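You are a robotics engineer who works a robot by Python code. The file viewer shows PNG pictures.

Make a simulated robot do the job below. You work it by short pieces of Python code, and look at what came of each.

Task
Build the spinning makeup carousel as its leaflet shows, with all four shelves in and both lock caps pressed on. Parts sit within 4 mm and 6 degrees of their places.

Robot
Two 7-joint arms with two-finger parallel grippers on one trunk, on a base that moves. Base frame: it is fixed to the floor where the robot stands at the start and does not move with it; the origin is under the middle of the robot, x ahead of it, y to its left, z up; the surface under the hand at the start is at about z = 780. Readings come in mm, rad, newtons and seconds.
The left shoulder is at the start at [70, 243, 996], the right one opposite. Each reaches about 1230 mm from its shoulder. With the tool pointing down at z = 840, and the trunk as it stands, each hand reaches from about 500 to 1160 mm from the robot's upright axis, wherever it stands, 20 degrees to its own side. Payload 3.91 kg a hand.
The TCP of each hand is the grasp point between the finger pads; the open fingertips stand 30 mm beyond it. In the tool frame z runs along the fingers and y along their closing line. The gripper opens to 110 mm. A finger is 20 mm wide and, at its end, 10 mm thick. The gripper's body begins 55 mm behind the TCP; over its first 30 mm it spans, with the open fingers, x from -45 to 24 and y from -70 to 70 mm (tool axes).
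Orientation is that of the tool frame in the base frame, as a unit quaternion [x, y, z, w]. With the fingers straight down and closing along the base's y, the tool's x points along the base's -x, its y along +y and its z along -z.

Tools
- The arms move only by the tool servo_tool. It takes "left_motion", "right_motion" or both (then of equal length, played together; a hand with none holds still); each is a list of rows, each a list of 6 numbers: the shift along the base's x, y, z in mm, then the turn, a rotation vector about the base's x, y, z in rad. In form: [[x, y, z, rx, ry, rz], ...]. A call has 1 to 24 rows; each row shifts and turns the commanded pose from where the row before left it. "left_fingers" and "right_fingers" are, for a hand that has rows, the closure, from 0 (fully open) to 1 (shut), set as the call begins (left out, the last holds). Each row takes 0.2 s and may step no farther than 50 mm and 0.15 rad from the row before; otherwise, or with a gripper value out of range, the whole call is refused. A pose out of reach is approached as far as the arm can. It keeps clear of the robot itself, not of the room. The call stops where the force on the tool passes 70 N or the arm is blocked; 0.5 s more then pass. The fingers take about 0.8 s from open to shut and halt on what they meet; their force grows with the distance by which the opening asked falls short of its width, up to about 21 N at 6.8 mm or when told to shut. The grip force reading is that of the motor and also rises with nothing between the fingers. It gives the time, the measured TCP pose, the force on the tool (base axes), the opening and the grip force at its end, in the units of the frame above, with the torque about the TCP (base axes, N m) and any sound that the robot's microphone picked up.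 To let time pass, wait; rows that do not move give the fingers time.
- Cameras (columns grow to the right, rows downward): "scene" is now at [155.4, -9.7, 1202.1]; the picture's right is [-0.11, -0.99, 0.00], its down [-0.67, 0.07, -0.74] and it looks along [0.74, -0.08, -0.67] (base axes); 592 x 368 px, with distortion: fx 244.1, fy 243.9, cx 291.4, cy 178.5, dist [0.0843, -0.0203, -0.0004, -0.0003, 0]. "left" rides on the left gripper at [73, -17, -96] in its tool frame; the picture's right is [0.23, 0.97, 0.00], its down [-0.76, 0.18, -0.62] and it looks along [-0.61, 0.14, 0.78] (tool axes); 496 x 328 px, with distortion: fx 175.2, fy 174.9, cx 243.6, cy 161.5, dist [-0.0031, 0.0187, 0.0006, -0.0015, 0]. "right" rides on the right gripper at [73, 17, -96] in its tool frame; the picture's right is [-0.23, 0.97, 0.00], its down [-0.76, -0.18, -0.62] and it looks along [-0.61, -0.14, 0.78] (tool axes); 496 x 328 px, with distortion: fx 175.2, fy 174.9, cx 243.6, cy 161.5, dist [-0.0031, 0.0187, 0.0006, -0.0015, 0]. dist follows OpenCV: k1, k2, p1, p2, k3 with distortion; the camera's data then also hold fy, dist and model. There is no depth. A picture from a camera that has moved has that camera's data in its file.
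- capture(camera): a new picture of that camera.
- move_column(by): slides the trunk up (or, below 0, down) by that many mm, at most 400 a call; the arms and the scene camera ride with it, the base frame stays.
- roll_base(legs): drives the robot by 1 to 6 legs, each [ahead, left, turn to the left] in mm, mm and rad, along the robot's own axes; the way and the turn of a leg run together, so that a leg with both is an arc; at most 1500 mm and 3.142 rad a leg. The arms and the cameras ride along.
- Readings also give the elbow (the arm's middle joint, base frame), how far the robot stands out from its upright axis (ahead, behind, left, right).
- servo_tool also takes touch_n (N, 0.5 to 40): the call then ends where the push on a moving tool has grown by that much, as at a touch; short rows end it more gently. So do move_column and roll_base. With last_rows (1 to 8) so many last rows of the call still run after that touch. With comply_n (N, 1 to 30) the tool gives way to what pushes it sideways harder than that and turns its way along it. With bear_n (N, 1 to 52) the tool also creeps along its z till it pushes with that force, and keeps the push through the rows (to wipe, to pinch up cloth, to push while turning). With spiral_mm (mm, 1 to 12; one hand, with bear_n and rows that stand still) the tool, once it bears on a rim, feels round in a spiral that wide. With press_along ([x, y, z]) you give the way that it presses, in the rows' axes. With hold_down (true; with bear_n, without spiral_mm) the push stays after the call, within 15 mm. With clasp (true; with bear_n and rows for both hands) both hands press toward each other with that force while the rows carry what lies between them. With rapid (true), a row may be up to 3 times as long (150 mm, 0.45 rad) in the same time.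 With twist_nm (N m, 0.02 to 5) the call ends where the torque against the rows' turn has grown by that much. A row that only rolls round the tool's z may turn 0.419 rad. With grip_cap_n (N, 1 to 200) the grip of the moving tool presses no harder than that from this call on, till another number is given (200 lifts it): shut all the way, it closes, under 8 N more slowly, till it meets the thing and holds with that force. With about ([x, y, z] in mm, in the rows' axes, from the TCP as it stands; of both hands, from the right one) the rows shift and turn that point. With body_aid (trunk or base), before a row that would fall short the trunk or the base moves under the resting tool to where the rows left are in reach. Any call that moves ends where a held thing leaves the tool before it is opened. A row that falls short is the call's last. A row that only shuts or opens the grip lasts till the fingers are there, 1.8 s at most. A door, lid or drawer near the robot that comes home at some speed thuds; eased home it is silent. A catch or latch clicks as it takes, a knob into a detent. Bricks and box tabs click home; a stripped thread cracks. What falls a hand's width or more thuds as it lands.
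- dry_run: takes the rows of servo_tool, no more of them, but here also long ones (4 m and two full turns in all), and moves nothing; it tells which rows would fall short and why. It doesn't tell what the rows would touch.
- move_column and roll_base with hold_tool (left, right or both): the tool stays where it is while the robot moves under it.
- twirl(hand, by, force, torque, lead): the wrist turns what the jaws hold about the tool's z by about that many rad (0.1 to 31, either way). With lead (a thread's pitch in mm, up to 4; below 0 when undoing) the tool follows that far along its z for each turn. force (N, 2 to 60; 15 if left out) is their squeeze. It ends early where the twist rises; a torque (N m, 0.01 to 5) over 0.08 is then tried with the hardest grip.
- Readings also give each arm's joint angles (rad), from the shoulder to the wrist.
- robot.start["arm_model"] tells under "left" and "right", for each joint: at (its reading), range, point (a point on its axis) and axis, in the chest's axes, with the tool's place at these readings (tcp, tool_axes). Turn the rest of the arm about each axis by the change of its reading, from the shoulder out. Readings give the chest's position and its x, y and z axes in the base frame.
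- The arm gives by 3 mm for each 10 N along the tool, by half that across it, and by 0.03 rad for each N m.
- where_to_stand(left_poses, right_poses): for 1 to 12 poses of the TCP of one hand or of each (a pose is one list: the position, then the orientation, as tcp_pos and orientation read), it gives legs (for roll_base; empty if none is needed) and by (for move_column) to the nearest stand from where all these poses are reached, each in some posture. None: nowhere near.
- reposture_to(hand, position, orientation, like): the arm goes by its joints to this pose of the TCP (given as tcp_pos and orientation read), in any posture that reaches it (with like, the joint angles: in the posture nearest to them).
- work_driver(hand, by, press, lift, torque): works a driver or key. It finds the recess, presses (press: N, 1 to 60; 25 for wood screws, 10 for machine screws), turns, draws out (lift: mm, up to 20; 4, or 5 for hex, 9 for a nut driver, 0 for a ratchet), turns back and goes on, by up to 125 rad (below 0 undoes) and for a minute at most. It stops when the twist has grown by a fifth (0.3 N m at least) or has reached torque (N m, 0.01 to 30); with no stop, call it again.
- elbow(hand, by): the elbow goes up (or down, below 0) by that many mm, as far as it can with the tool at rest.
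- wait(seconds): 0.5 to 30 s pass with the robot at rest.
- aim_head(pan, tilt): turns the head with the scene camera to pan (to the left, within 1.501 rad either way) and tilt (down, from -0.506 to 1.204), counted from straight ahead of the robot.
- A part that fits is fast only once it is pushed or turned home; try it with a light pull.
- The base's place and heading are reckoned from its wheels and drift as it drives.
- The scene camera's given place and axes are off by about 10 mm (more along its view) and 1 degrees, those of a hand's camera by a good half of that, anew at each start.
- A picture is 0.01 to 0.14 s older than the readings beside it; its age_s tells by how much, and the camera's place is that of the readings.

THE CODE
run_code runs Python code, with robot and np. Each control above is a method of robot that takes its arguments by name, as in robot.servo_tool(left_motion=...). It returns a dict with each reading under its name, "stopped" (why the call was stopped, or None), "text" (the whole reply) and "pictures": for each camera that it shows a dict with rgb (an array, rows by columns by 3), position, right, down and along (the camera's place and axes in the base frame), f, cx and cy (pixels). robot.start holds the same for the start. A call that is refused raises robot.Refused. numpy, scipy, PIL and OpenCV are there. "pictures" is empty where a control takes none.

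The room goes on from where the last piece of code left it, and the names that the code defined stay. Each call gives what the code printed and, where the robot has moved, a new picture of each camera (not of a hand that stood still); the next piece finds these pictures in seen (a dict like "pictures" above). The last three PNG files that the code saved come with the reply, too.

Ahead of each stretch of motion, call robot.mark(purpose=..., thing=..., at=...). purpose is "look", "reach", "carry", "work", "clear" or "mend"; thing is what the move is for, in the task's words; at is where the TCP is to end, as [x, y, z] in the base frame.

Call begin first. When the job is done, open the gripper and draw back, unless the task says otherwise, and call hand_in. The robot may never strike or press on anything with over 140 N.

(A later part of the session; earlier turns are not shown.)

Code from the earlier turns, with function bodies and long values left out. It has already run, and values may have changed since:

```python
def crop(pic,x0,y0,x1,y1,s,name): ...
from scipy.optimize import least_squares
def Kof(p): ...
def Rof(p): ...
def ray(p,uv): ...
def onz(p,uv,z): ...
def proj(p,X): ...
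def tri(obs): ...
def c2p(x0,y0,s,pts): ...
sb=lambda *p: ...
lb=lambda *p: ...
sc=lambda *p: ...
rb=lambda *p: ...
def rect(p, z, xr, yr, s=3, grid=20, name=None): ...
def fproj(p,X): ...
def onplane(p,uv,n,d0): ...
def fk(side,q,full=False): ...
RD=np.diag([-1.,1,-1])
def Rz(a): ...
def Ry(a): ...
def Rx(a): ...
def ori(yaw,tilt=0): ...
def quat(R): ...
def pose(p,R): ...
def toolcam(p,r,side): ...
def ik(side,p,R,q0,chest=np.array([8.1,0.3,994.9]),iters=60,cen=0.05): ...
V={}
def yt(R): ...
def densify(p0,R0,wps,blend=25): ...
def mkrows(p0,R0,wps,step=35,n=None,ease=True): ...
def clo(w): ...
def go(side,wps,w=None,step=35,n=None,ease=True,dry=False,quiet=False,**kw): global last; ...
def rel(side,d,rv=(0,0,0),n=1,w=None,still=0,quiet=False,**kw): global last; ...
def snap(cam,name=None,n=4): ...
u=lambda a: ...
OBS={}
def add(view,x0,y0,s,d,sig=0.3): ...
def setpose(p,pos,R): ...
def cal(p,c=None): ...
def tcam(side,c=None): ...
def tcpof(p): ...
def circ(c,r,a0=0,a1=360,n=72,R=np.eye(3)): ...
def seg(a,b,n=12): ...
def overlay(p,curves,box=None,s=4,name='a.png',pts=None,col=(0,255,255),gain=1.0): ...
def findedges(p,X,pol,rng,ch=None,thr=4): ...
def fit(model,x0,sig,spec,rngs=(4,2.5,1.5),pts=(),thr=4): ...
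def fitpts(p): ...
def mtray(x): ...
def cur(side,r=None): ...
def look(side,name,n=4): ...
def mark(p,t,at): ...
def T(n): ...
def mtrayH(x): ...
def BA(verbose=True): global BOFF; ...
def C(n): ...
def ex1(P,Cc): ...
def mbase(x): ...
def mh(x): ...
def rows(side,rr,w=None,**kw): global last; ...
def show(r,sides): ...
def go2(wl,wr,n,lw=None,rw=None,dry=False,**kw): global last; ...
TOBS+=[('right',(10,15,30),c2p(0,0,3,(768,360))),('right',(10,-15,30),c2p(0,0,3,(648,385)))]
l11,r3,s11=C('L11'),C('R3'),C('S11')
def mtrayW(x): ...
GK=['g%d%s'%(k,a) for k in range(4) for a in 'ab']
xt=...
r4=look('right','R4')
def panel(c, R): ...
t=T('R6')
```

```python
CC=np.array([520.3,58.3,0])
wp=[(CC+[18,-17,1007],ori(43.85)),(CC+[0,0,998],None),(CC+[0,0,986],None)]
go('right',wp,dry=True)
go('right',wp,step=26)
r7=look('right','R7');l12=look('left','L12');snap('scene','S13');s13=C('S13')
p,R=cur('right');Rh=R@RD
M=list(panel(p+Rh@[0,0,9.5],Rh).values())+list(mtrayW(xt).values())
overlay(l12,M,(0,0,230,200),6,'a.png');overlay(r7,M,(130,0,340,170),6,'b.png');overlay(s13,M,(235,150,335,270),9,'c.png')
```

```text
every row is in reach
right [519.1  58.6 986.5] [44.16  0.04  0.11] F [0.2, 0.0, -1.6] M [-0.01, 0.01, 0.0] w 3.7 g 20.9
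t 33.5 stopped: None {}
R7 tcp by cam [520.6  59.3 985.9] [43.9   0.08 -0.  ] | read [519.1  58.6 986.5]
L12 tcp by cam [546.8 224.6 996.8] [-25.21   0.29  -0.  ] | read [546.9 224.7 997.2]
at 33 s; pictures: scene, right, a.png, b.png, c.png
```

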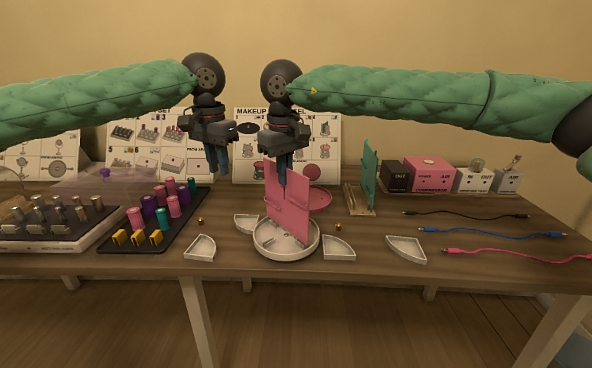

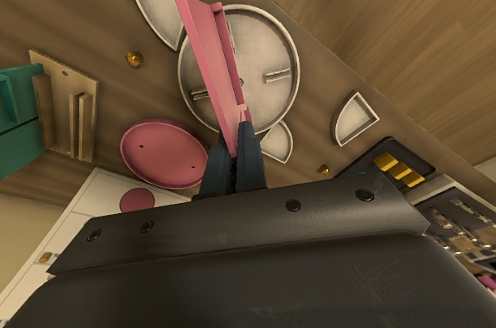

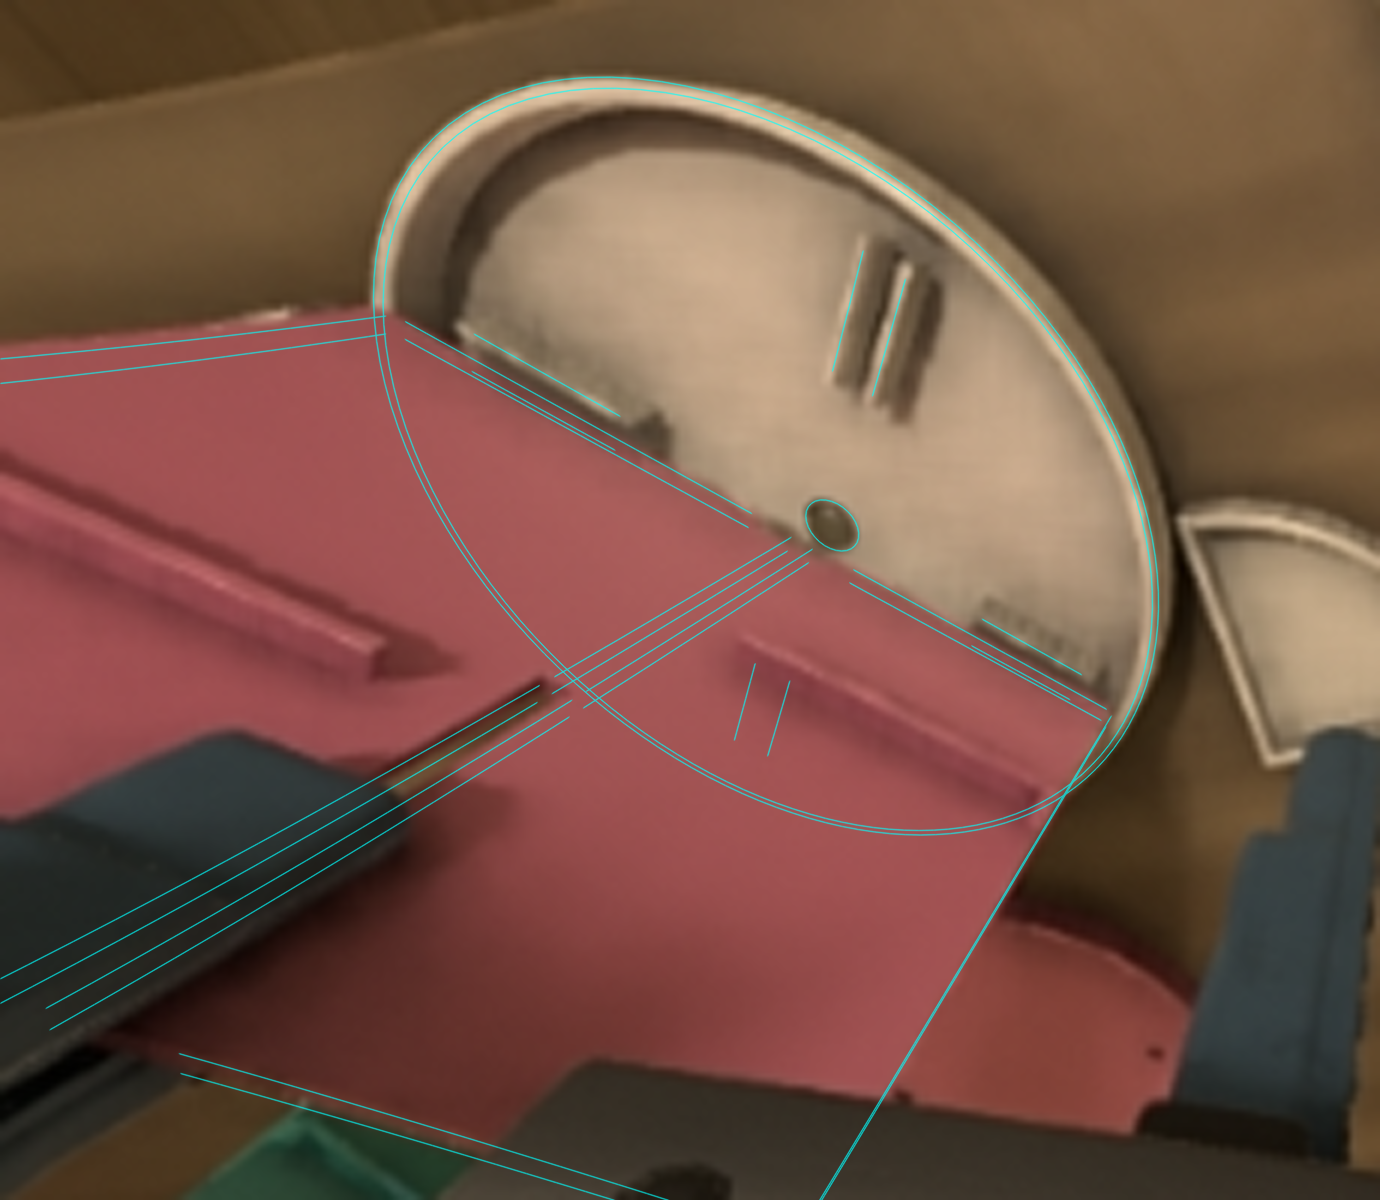

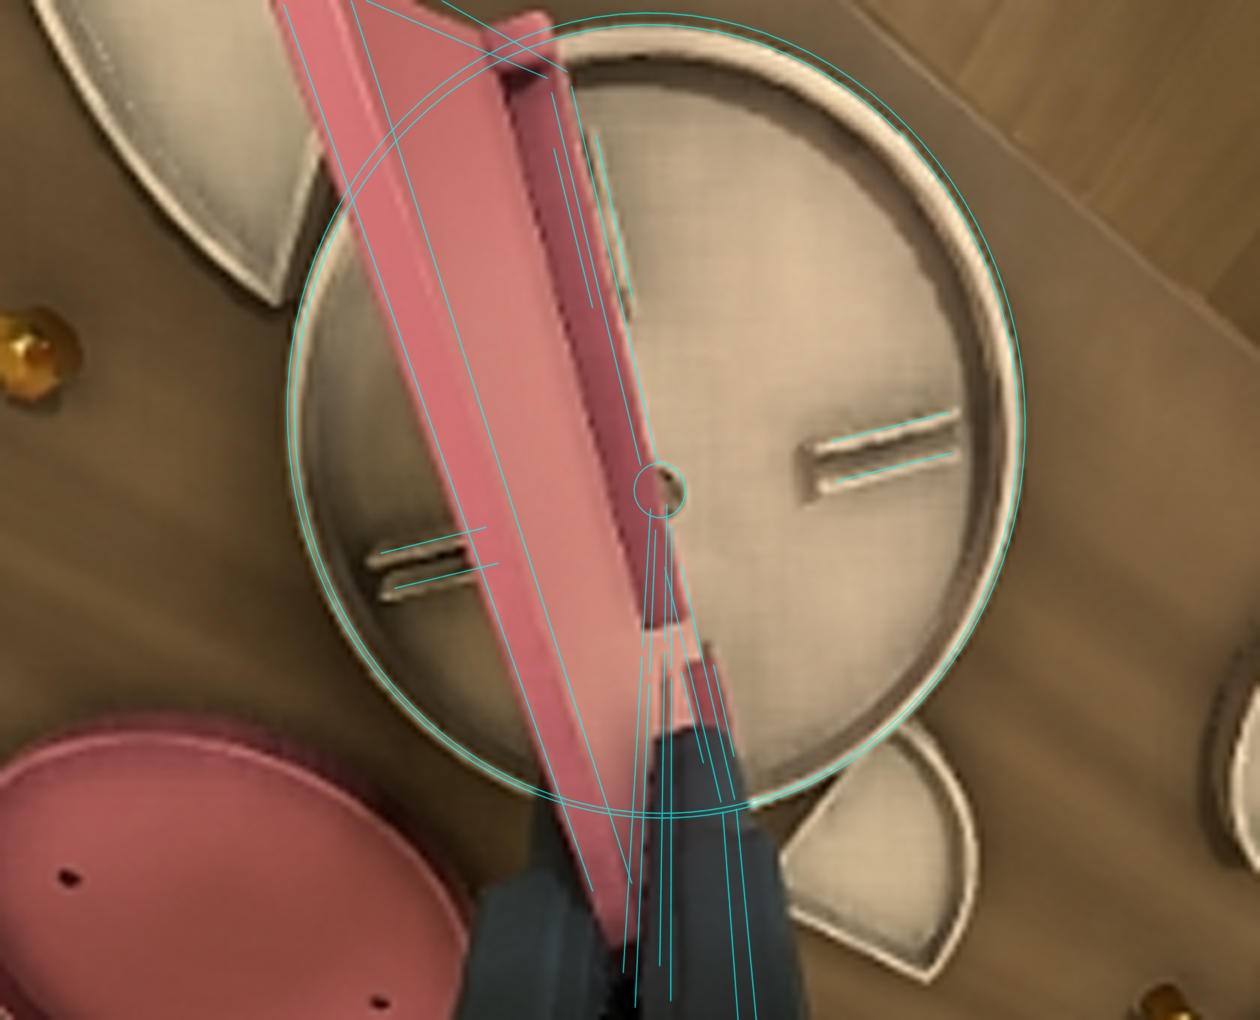

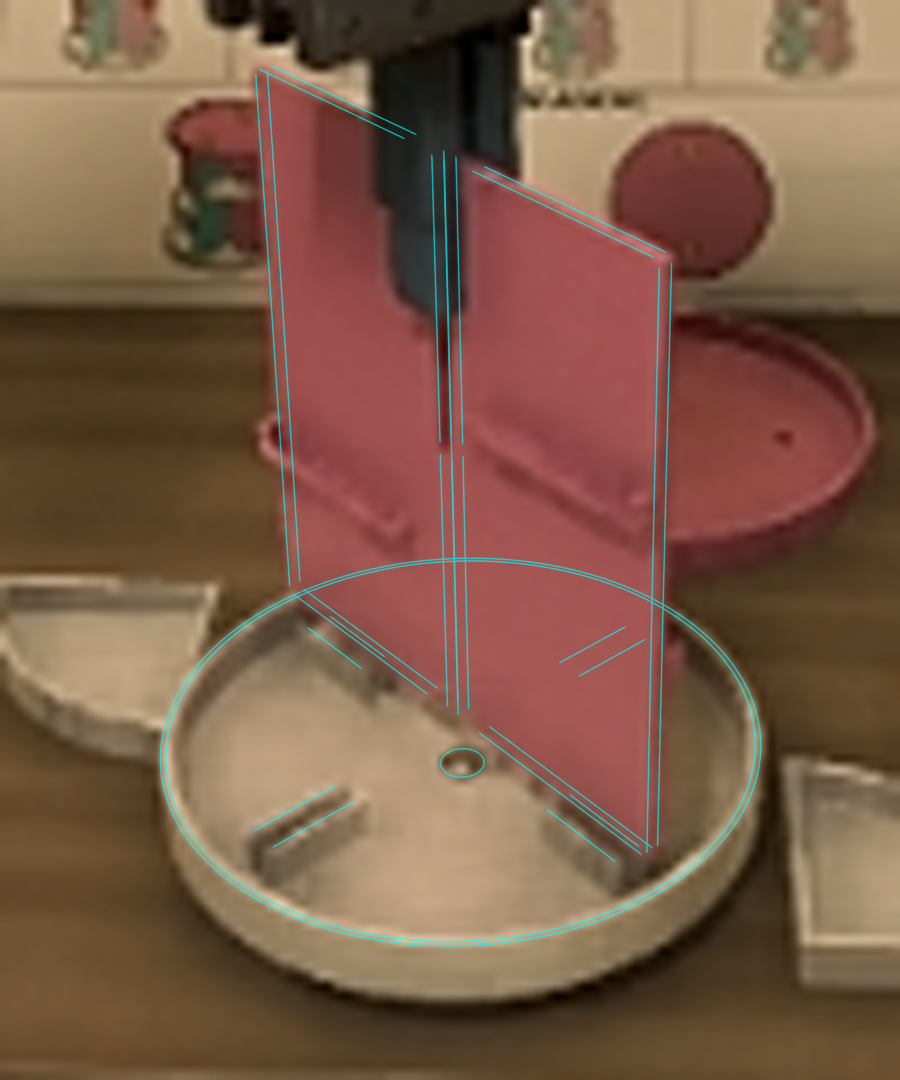

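```python
PK=[1,-1.4,0.4];GR=[-1,1,0]
def jfit(model,x0,sig,spec,rngs=(3,2,1.5),pts=(),thr=3,ns=1.0,quiet=False):
    vs=sorted({s[0] for s in spec}|{p[0] for p in pts});B={v:C(v) for v in vs};m=len(x0)
    x=np.r_[x0,np.zeros(6*len(vs))];xi=x.copy();sg=np.r_[sig,np.tile(np.array([.9,.9,.9,2.5,2.5,2.5])*ns,len(vs))]
    cams=lambda x:{v:cal(B[v],x[m+6*j:m+6*j+6]) for j,v in enumerate(vs)}
    get=lambda M,s:M[s[1]][s[4]] if len(s)>4 else M[s[1]]
    for rng in rngs:
        M=model(x[:m]);Q=cams(x);E=[findedges(Q[s[0]],get(M,s),s[2],rng,s[3] if len(s)>3 else None,thr) for s in spec]
        def res(x,det=False):
            M=model(x[:m]);Q=cams(x)
            o=[((fproj(Q[s[0]],get(M,s))-e)*n).sum(1)[ok]/0.3 for s,(e,n,ok) in zip(spec,E)]
            o+=[(fproj(Q[p],M[k])[0]-uv)/s_ for p,k,uv,s_ in pts]
            if det:return o
            return np.concatenate([np.sign(a)*np.sqrt(np.log1p((a/1.5)**2))*1.5*min(1,(5/max(len(a),1))**.35) for a in o]+[(x-xi)/sg])
        r=least_squares(res,x,x_scale=np.minimum(sg,1),max_nfev=15);x=r.x
    print('fit',x[:m].round(2),'\n sd',np.sqrt(np.diag(np.linalg.inv(r.jac.T@r.jac)))[:m].round(2))
    if not quiet:
        print(' cams',{v:x[m+6*j:m+6*j+6].round(1) for j,v in enumerate(vs)})
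        print('  ',[(s[0],s[1],len(o),round(float(np.median(o))*.3,2)) for s,o in zip(list(spec)+list(pts),res(x,True)) if len(o)])
    jfit.Q=cams(x);jfit.P={v:np.concatenate([e[ok] for s,(e,n,ok) in zip(spec,E) if s[0]==v]+[np.zeros((0,2))]) for v in vs};jfit.M=model(x[:m]);return x[:m]
def jshow(v,box,s,name,keys=None,gain=1.0): return overlay(jfit.Q[v],[c for k,c in jfit.M.items() if keys is None or keys(k)],box,s,name,jfit.P[v],gain=gain)
def m1(x):
    d=mtrayW([*x[:4],86.5,13.6,4.5]);Rt=Rz(x[3]);R=Rt@Rz(x[7])@Ry(x[8])@Rx(x[9])
    d.update(panel(np.array(x[:3])+Rt@x[4:7]+R@[0,0,180],R));return d
S=lambda a,b:slice(a,b)
def spec1(l,s,r):
    return [(l,'m','r',None,S(15,95)),(l,'g1a','r'),(l,'g1b','r'),(l,'bnL',0,PK),(l,'bfL',0,PK),(l,'enL',0,PK,S(0,25)),(l,'efL',0,PK,S(0,22)),(l,'sunL',0,None,S(0,6)),(l,'sufL',0,None,S(0,6)),(l,'tfR',0,PK,S(2,12)),
    (s,'m','r',None,S(22,80)),(s,'g1a','r'),(s,'g1b','r'),(s,'bnL',0,PK),(s,'bfL',0,PK),(s,'enR',0,PK),(s,'efL',0,PK),(s,'tnR',0,PK,S(0,16)),(s,'tfR',0,PK,S(7,20)),
    (r,'m','r',None,S(20,70)),(r,'m','r',None,S(92,120)),(r,'g1a','r'),(r,'g1b','r'),(r,'g3a','r',None,S(3,10)),(r,'g3b','r',None,S(3,10)),(r,'tnR',0,PK,S(0,16))]
x1=jfit(m1,[520.3,58.5,795.3,43.85,0,0,20,0,0,0],[2,2,2,2,4,4,4,2,2,2],spec1('L12','S13','R7'))
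jshow('L12',(0,0,230,200),6,'a.png',lambda k:k[:2]!='sd');jshow('S13',(235,150,335,270),9,'c.png',lambda k:k[:2]!='sd')
```

```text
fit [520.77  58.7  795.8   44.03   0.45   0.95  20.13  -0.02   0.33  -0.15] 
 sd [0.68 0.68 0.67 0.13 0.25 0.23 0.38 0.13 0.13 0.11]
 cams {'L12': array([-0.8,  0.9,  0.5,  2.7,  4.8, -1.6]), 'R7': array([ 1.2, -0.8, -0.6, -0.6, -3. , -0.3]), 'S13': array([-0.4,  0. ,  0.7,  0.5, -0.2, -0.7])}
   [('L12', 'm', 56, 0.12), ('L12', 'g1a', 10, 0.0), ('L12', 'g1b', 10, -0.15), ('L12', 'bnL', 20, -0.15), ('L12', 'bfL', 20, -0.01), ('L12', 'enL', 15, -0.11), ('L12', 'efL', 22, 0.41), ('L12', 'sunL', 6, 0.02), ('L12', 'sufL', 6, -0.18), ('L12', 'tfR', 7, 0.01), ('S13', 'm', 58, 0.01), ('S13', 'g1a', 10, -0.14), ('S13', 'g1b', 10, 0.16), ('S13', 'bnL', 20, 0.11), ('S13', 'bfL', 20, -0.0), ('S13', 'enR', 36, -0.17), ('S13', 'efL', 37, 0.11), ('S13', 'tnR', 16, -0.05), ('S13', 'tfR', 13, -0.0), ('R7', 'm', 50, 0.24), ('R7', 'm', 28, 0.1), ('R7', 'g1a', 10, 0.05), ('R7', 'g1b', 10, -0.11), ('R7', 'g3a', 7, 0.2), ('R7', 'g3b', 7, 0.09), ('R7', 'tnR', 16, -0.02)]
at 33 s; pictures: a.png, c.png
```

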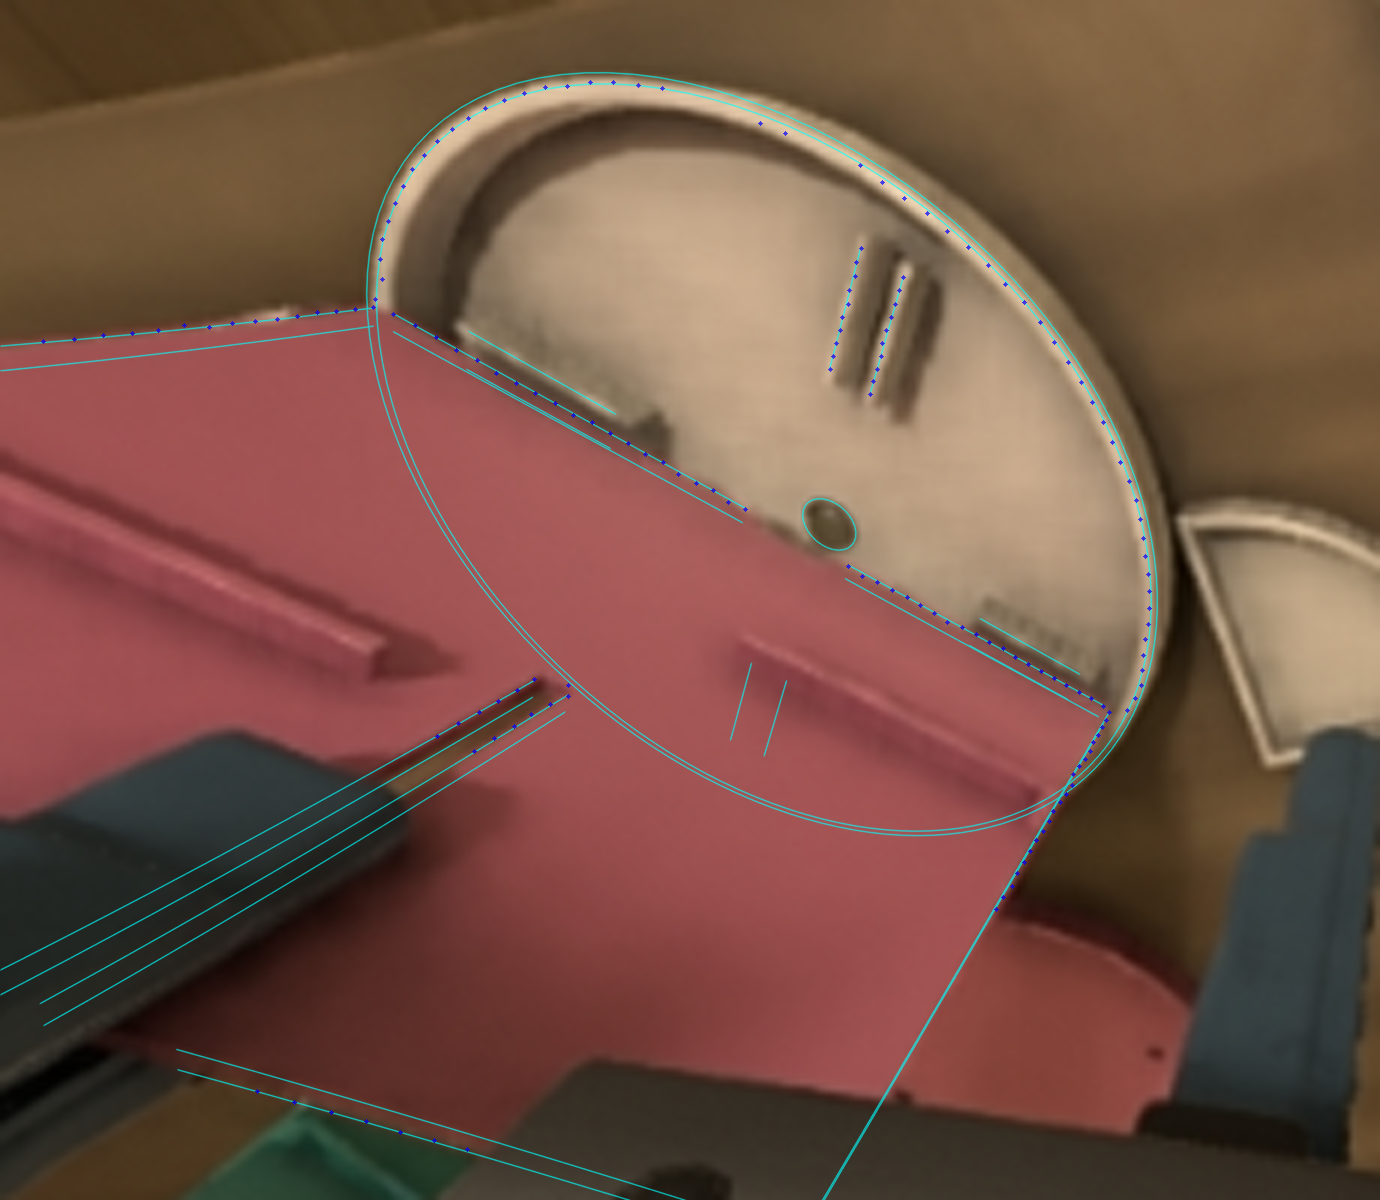

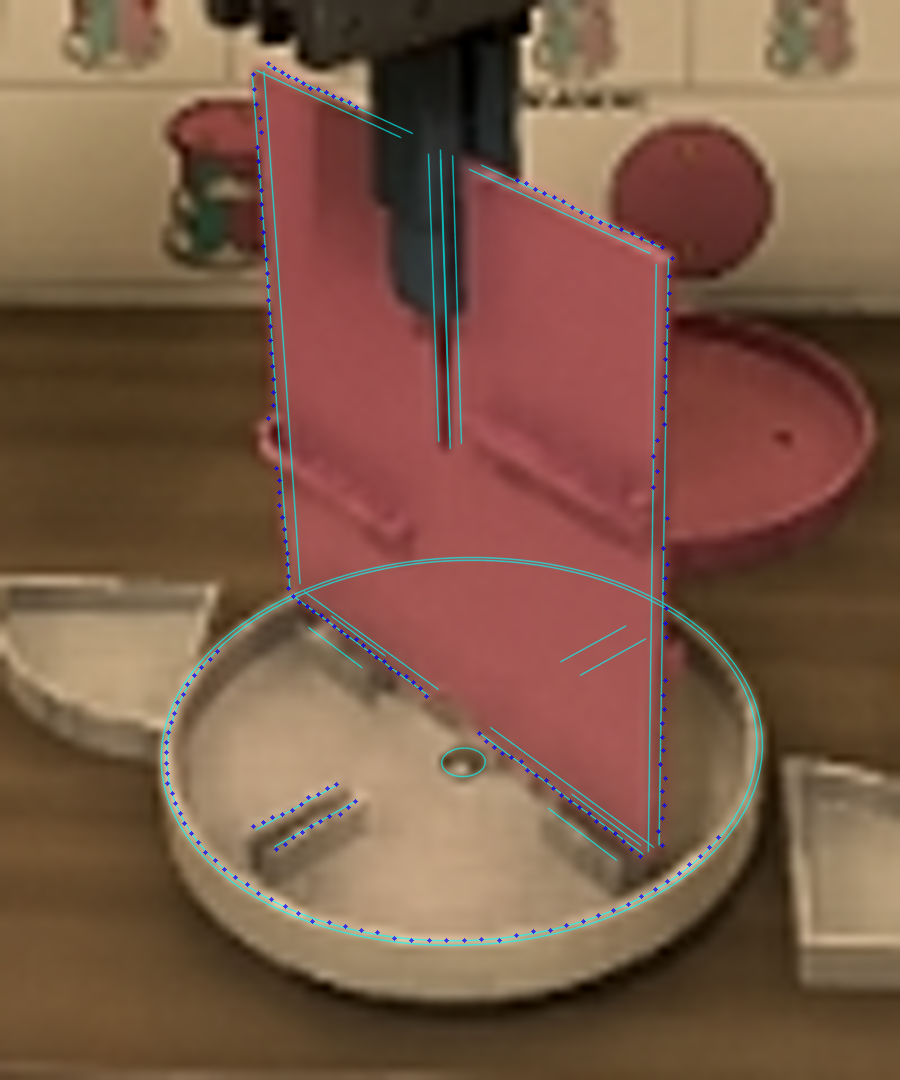

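```python
d=Rz(44)@[-0.6,-0.8,0]
rows('right',[d+[0,0,-3],[0,0,-4],[0,0,-4],[0,0,-3]]+[[0,0,-1.6]]*6,touch_n=5)
r8=look('right','R8');l13=look('left','L13');snap('scene','S14')
def spec1(l,s,r):
    return [(l,'o',-1,None,S(57,72)),(l,'m','r',None,S(18,50)),(l,'g1a','r'),(l,'g1b','r'),(l,'enL',0,PK,S(4,25)),(l,'efL',0,PK,S(4,22)),(l,'sunL',0,None,S(0,6)),(l,'sufL',0,None,S(0,6)),(l,'tfR',0,PK,S(2,12)),(l,'bnL',0,PK,S(14,20)),(l,'bfL',0,PK,S(0,6)),
    (s,'m','r',None,S(22,80)),(s,'g1a','r'),(s,'g1b','r'),(s,'enR',0,PK,S(6,40)),(s,'efL',0,PK,S(4,40)),(s,'tnR',0,PK,S(0,16)),(s,'tfR',0,PK,S(7,20)),
    (r,'o',-1,None,S(20,70)),(r,'o',-1,None,S(92,120)),(r,'g1a','r'),(r,'g1b','r'),(r,'g3a','r',None,S(3,10)),(r,'g3b','r',None,S(3,10)),(r,'tnR',0,PK,S(0,16))]
dz=cur('right')[0][2]-985.9
x1=jfit(m1,[520.6,58.6,795.6,44,0,0,20.1+dz,0,0.2,0],[2,2,2,2,4,4,4,2,2,2],spec1('L13','S14','R8'))
jshow('L13',(0,0,230,200),6,'a.png',lambda k:k[:2]!='sd');jshow('S14',(235,150,335,270),9,'c.png',lambda k:k[:2]!='sd');crop(V['L13'],70,30,200,135,10,'b.png')
```

```text
right [518.3  57.3 967.1] [44.16  0.26  0.02] F [-1.0, -0.2, -1.7] M [0.01, -0.02, -0.02] w 3.7 g 20.8
t 36.1 stopped: stopped in row 10 (right hand): the force on the tool changed by as much as was asked; the commanded pose now lies on the row's line, as far along as the tool got {}
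R8 tcp by cam [522.5  57.5 965.4] [43.93  0.19 -0.02] | read [518.3  57.3 967.1]
L13 tcp by cam [546.9 224.5 996.6] [-25.22   0.28  -0.  ] | read [547.  224.7 997. ]
fit [521.53  58.22 794.63  44.24   0.29   0.58   2.44  -0.26   0.32  -0.85] 
 sd [0.69 0.68 0.67 0.13 0.32 0.26 0.45 0.15 0.16 0.13]
 cams {'L13': array([-0.1,  0.1,  0.6, -0.3,  2.3, -0.5]), 'R8': array([ 0.1, -0.3, -1.8,  1.3,  3.1,  1.7]), 'S14': array([-0.9,  0.3,  0.9, -0.2, -0.6, -2.3])}
   [('L13', 'o', 15, 0.08), ('L13', 'm', 32, 0.1), ('L13', 'g1a', 10, 0.1), ('L13', 'g1b', 10, -0.0), ('L13', 'enL', 16, -0.15), ('L13', 'efL', 18, 0.16), ('L13', 'sunL', 6, 0.1), ('L13', 'sufL', 5, -0.0), ('L13', 'tfR', 5, -0.01), ('L13', 'bnL', 6, -0.04), ('L13', 'bfL', 6, -0.1), ('S14', 'm', 58, -0.32), ('S14', 'g1a', 10, -0.15), ('S14', 'g1b', 10, -0.0), ('S14', 'enR', 32, -0.36), ('S14', 'efL', 33, 0.01), ('S14', 'tnR', 16, -0.01), ('S14', 'tfR', 13, 0.08), ('R8', 'o', 50, 0.09), ('R8', 'o', 28, 0.05), ('R8', 'g1a', 10, 0.04), ('R8', 'g1b', 10, -0.11), ('R8', 'g3a', 7, 0.19), ('R8', 'g3b', 7, -0.21), ('R8', 'tnR', 16, 0.08)]
at 36 s; pictures: scene, right, a.png, c.png, b.png
```

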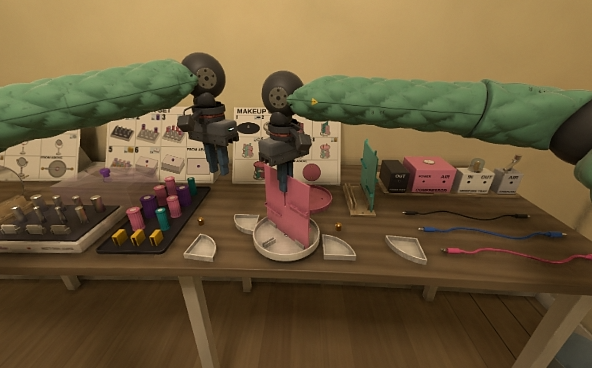

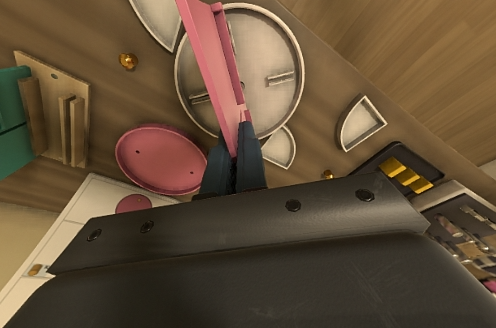

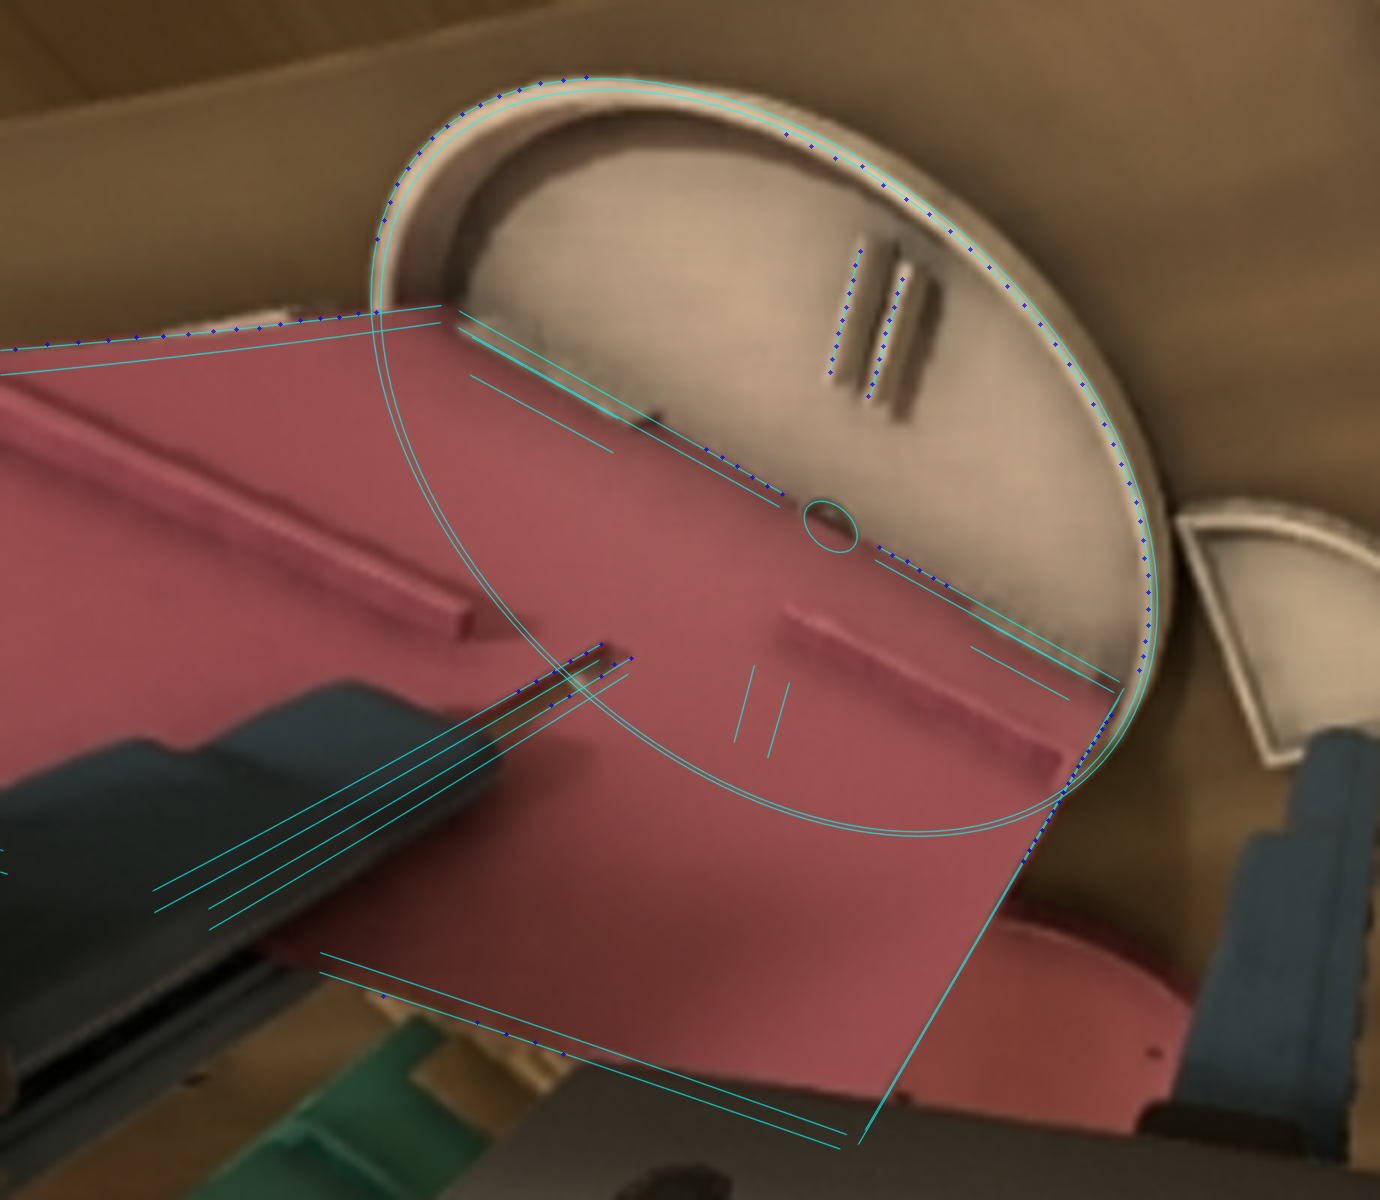

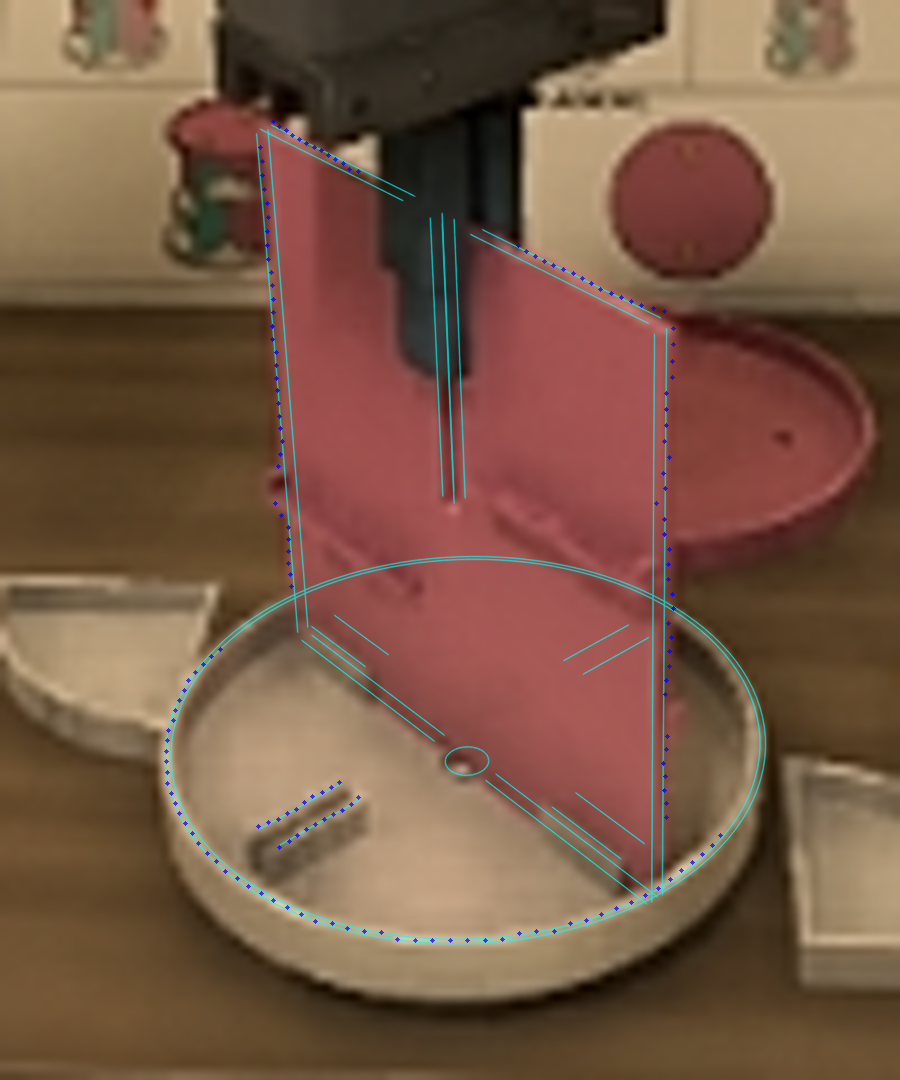

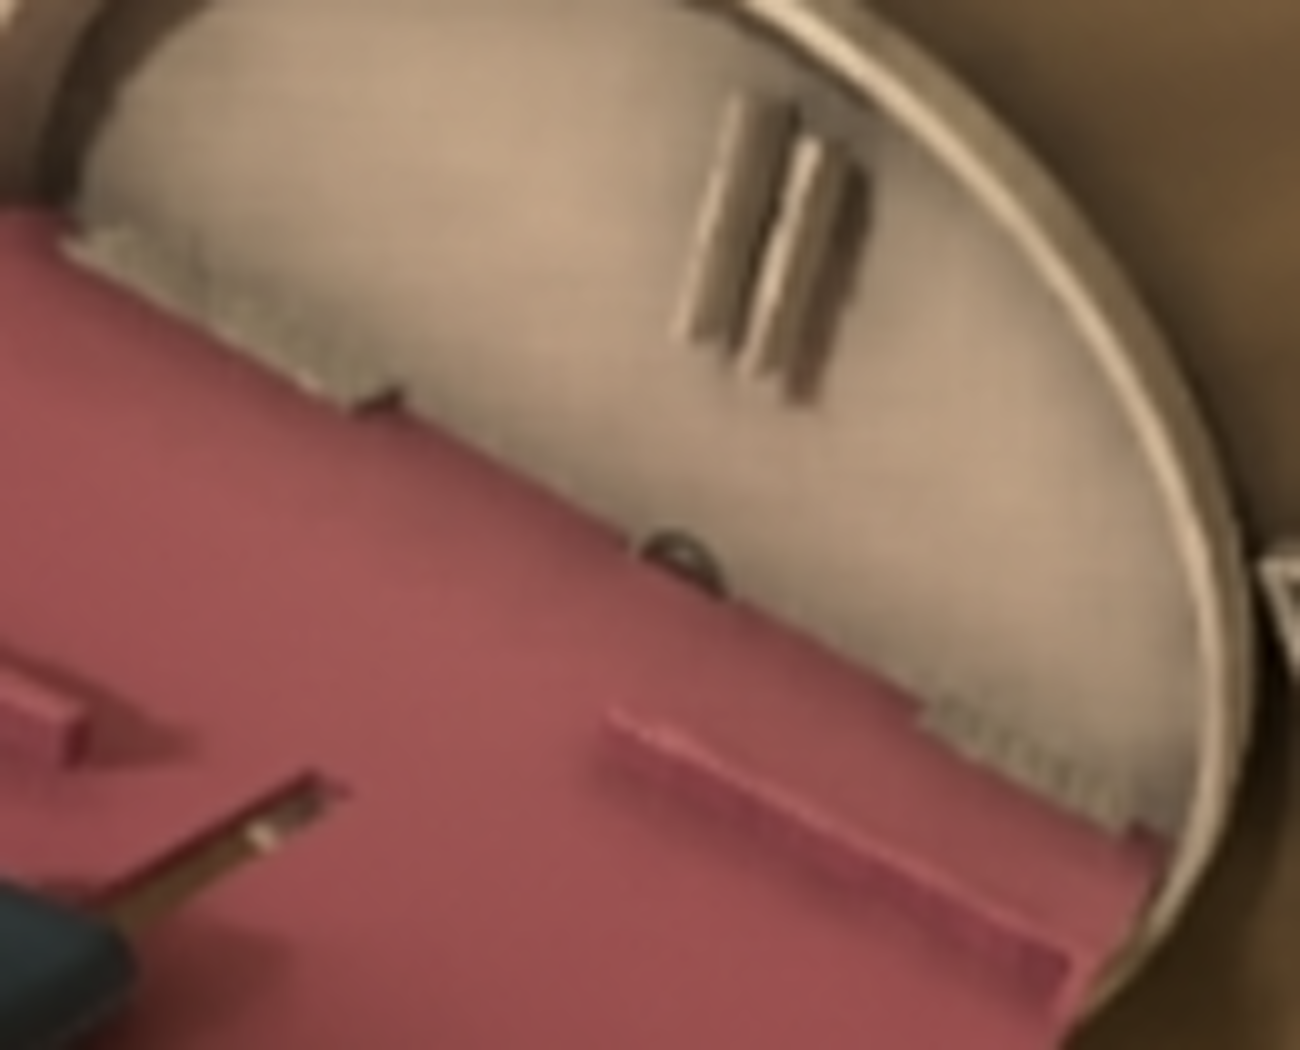

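```python
rel('right',[0,0,-1.3],still=2)
mark('clear','pink panel',[521,58,1030])
rel('right',[0,0,0],w=22)
p0=cur('right')[0]
mark('reach','green panel',[733.2,-192,957])
go('right',[(p0+[0,0,58],None),([715,-172,1035],ori(0.2)),([733.2,-191.5,1015],None)],step=28)
r9=look('right','R9');l14=look('left','L14');snap('scene','S15')
overlay(r9,panel([733.2,-190.2,965.3],Rz(0.2)).values(),(150,0,360,200),6,'a.png');crop(V['L14'],0,0,230,240,5,'b.png')
rect(C('R8'),805,(620,840),(-230,-110),5,10,'c.png')
```

```text
right [518.3  57.1 967.1] [44.16  0.3   0.13] F [-1.1, 0.0, 1.2] M [0.02, -0.06, 0.0] w 3.7 g 21.2
t 36.7 stopped: None {'left_mean force': [-0.29, -0.05, -0.25], 'right_mean force': [-0.08, -0.32, 0.91]}
right [520.9  57.9 965.4] [44.16  0.15  0.06] F [0.9, 0.8, 0.1] M [0.0, 0.0, -0.02] w 22.0 g 0.1
t 37.3 stopped: None {'left_mean force': [-0.12, 0.3, 0.08], 'right_mean force': [0.07, 0.14, 0.97]}
right [ 729.4 -190.3 1013.3] [ 0.46 -0.23 -0.11] F [-0.3, 0.9, -0.1] M [0.01, 0.01, 0.0] w 22.0 g 0.2
t 41.3 stopped: None {}
R9 tcp by cam [ 732.2 -190.8 1013.8] [ 0.34 -0.27 -0.16] | read [ 729.4 -190.3 1013.3]
L14 tcp by cam [546.9 224.3 996.9] [-25.22   0.29   0.02] | read [546.9 224.4 997.3]
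at 41 s; pictures: scene, right, a.png, b.png, c.png
```

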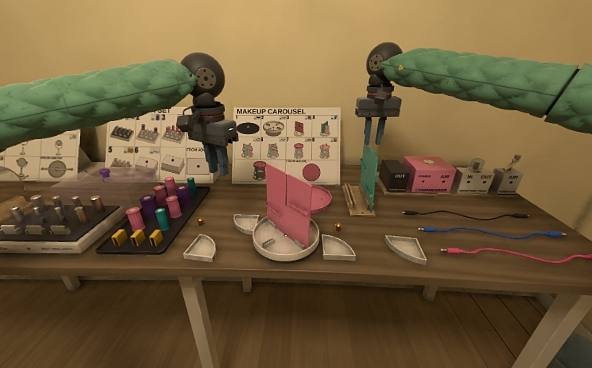

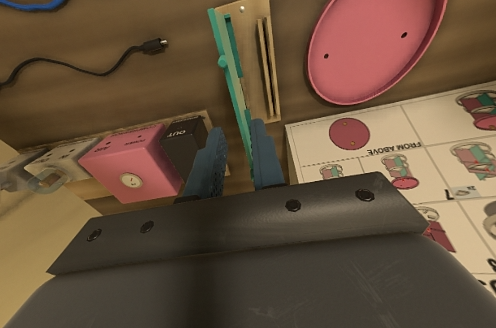

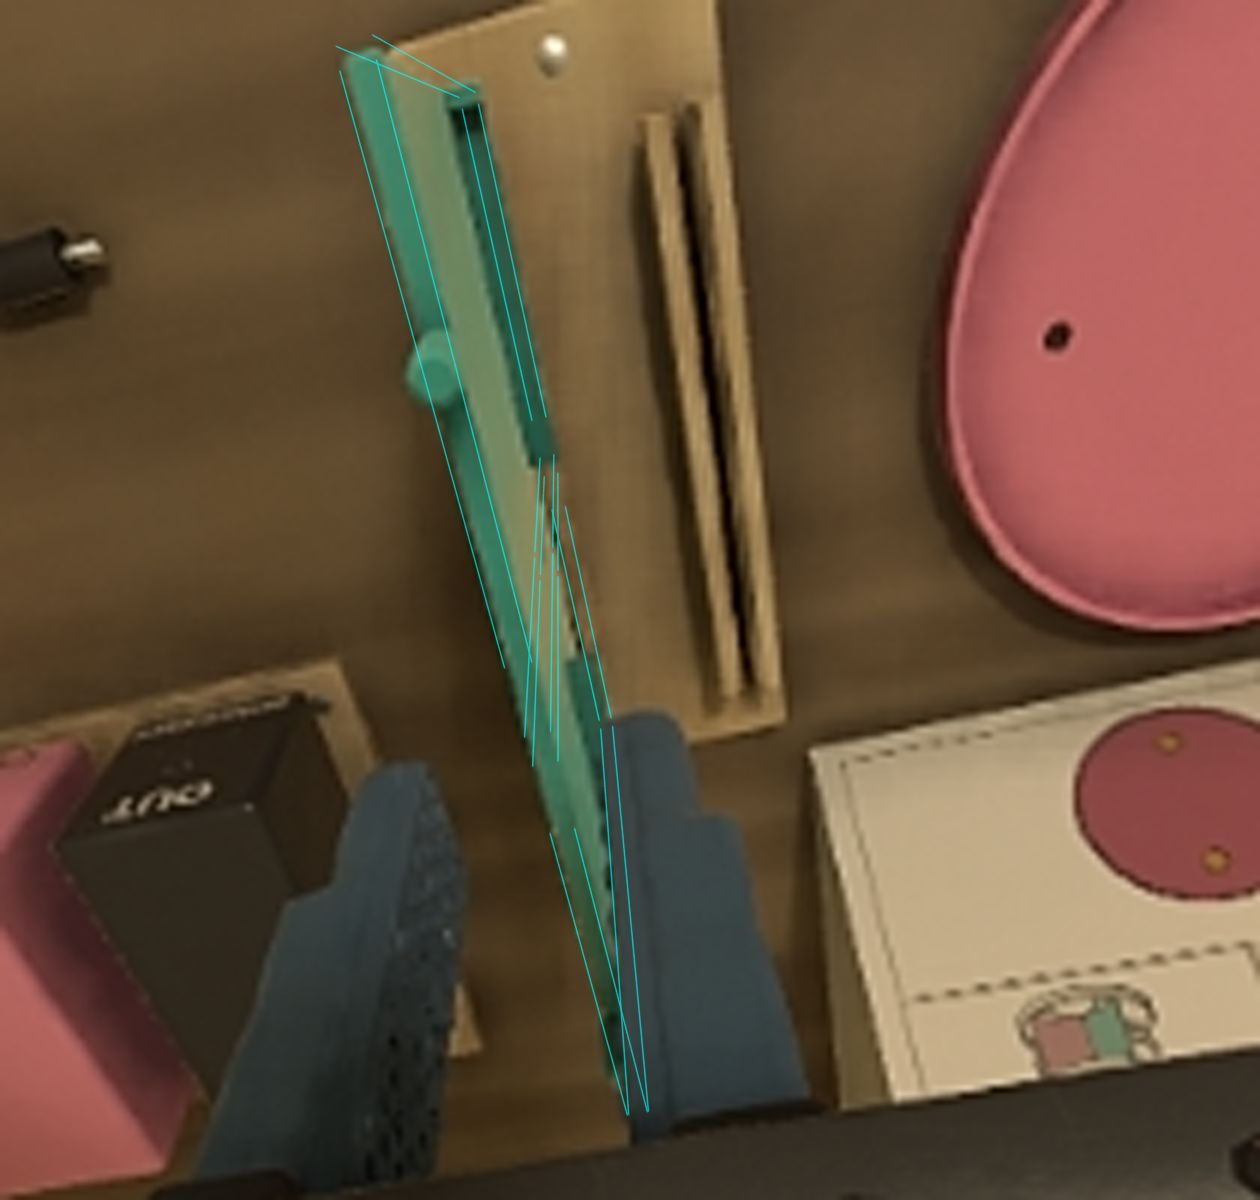

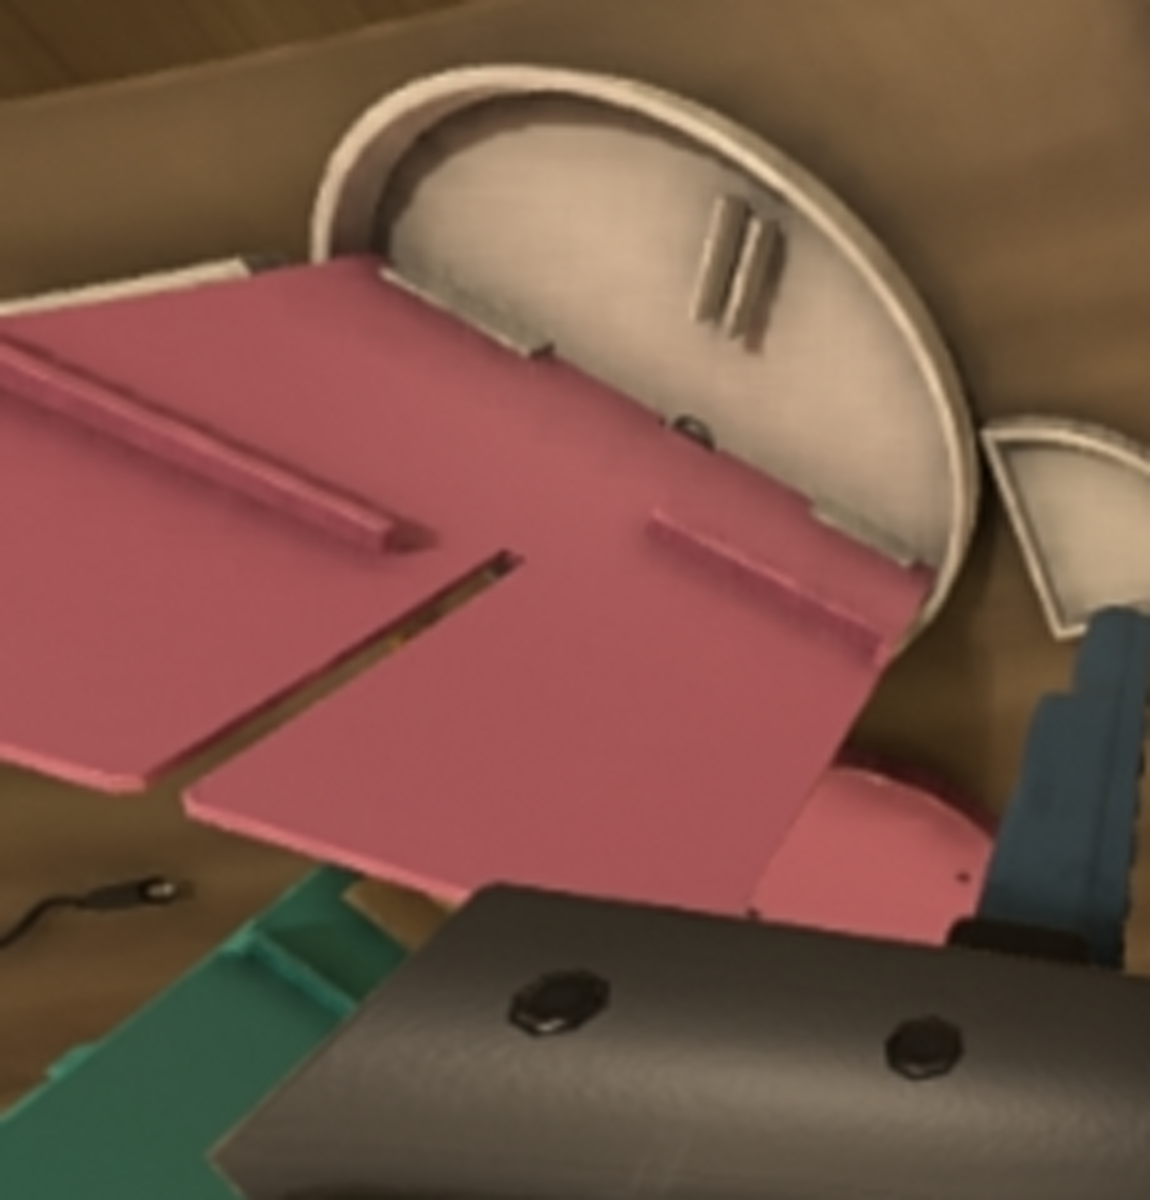

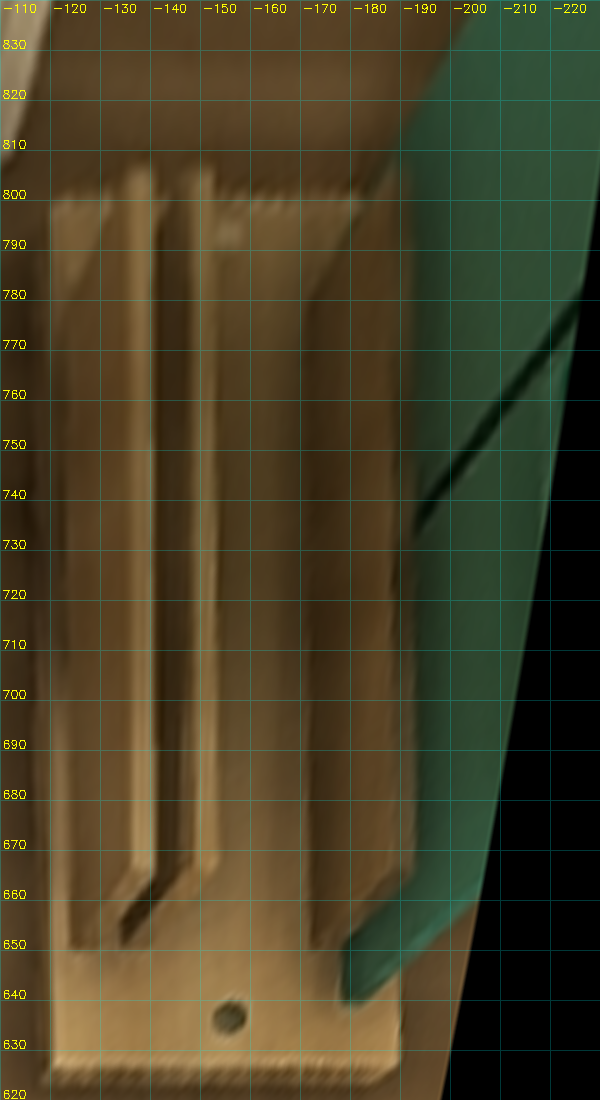

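```python
go('right',[([733.4,-193.8,957],ori(0.2))],step=22)
r10=look('right','R10')
overlay(r10,panel([733.2,-190.2,965.3],Rz(0.2)).values(),(150,0,360,200),5,'a.png')
```

```text
right [ 731.3 -194.4  957.6] [ 0.    0.11 -0.46] F [-0.7, -0.4, -0.2] M [0.01, 0.03, -0.01] w 22.0 g 0.0
t 42.7 stopped: None {}
R10 tcp by cam [ 732.9 -195.   955.6] [-0.16  0.1  -0.25] | read [ 731.3 -194.4  957.6]
at 43 s; pictures: scene, right, a.png
```

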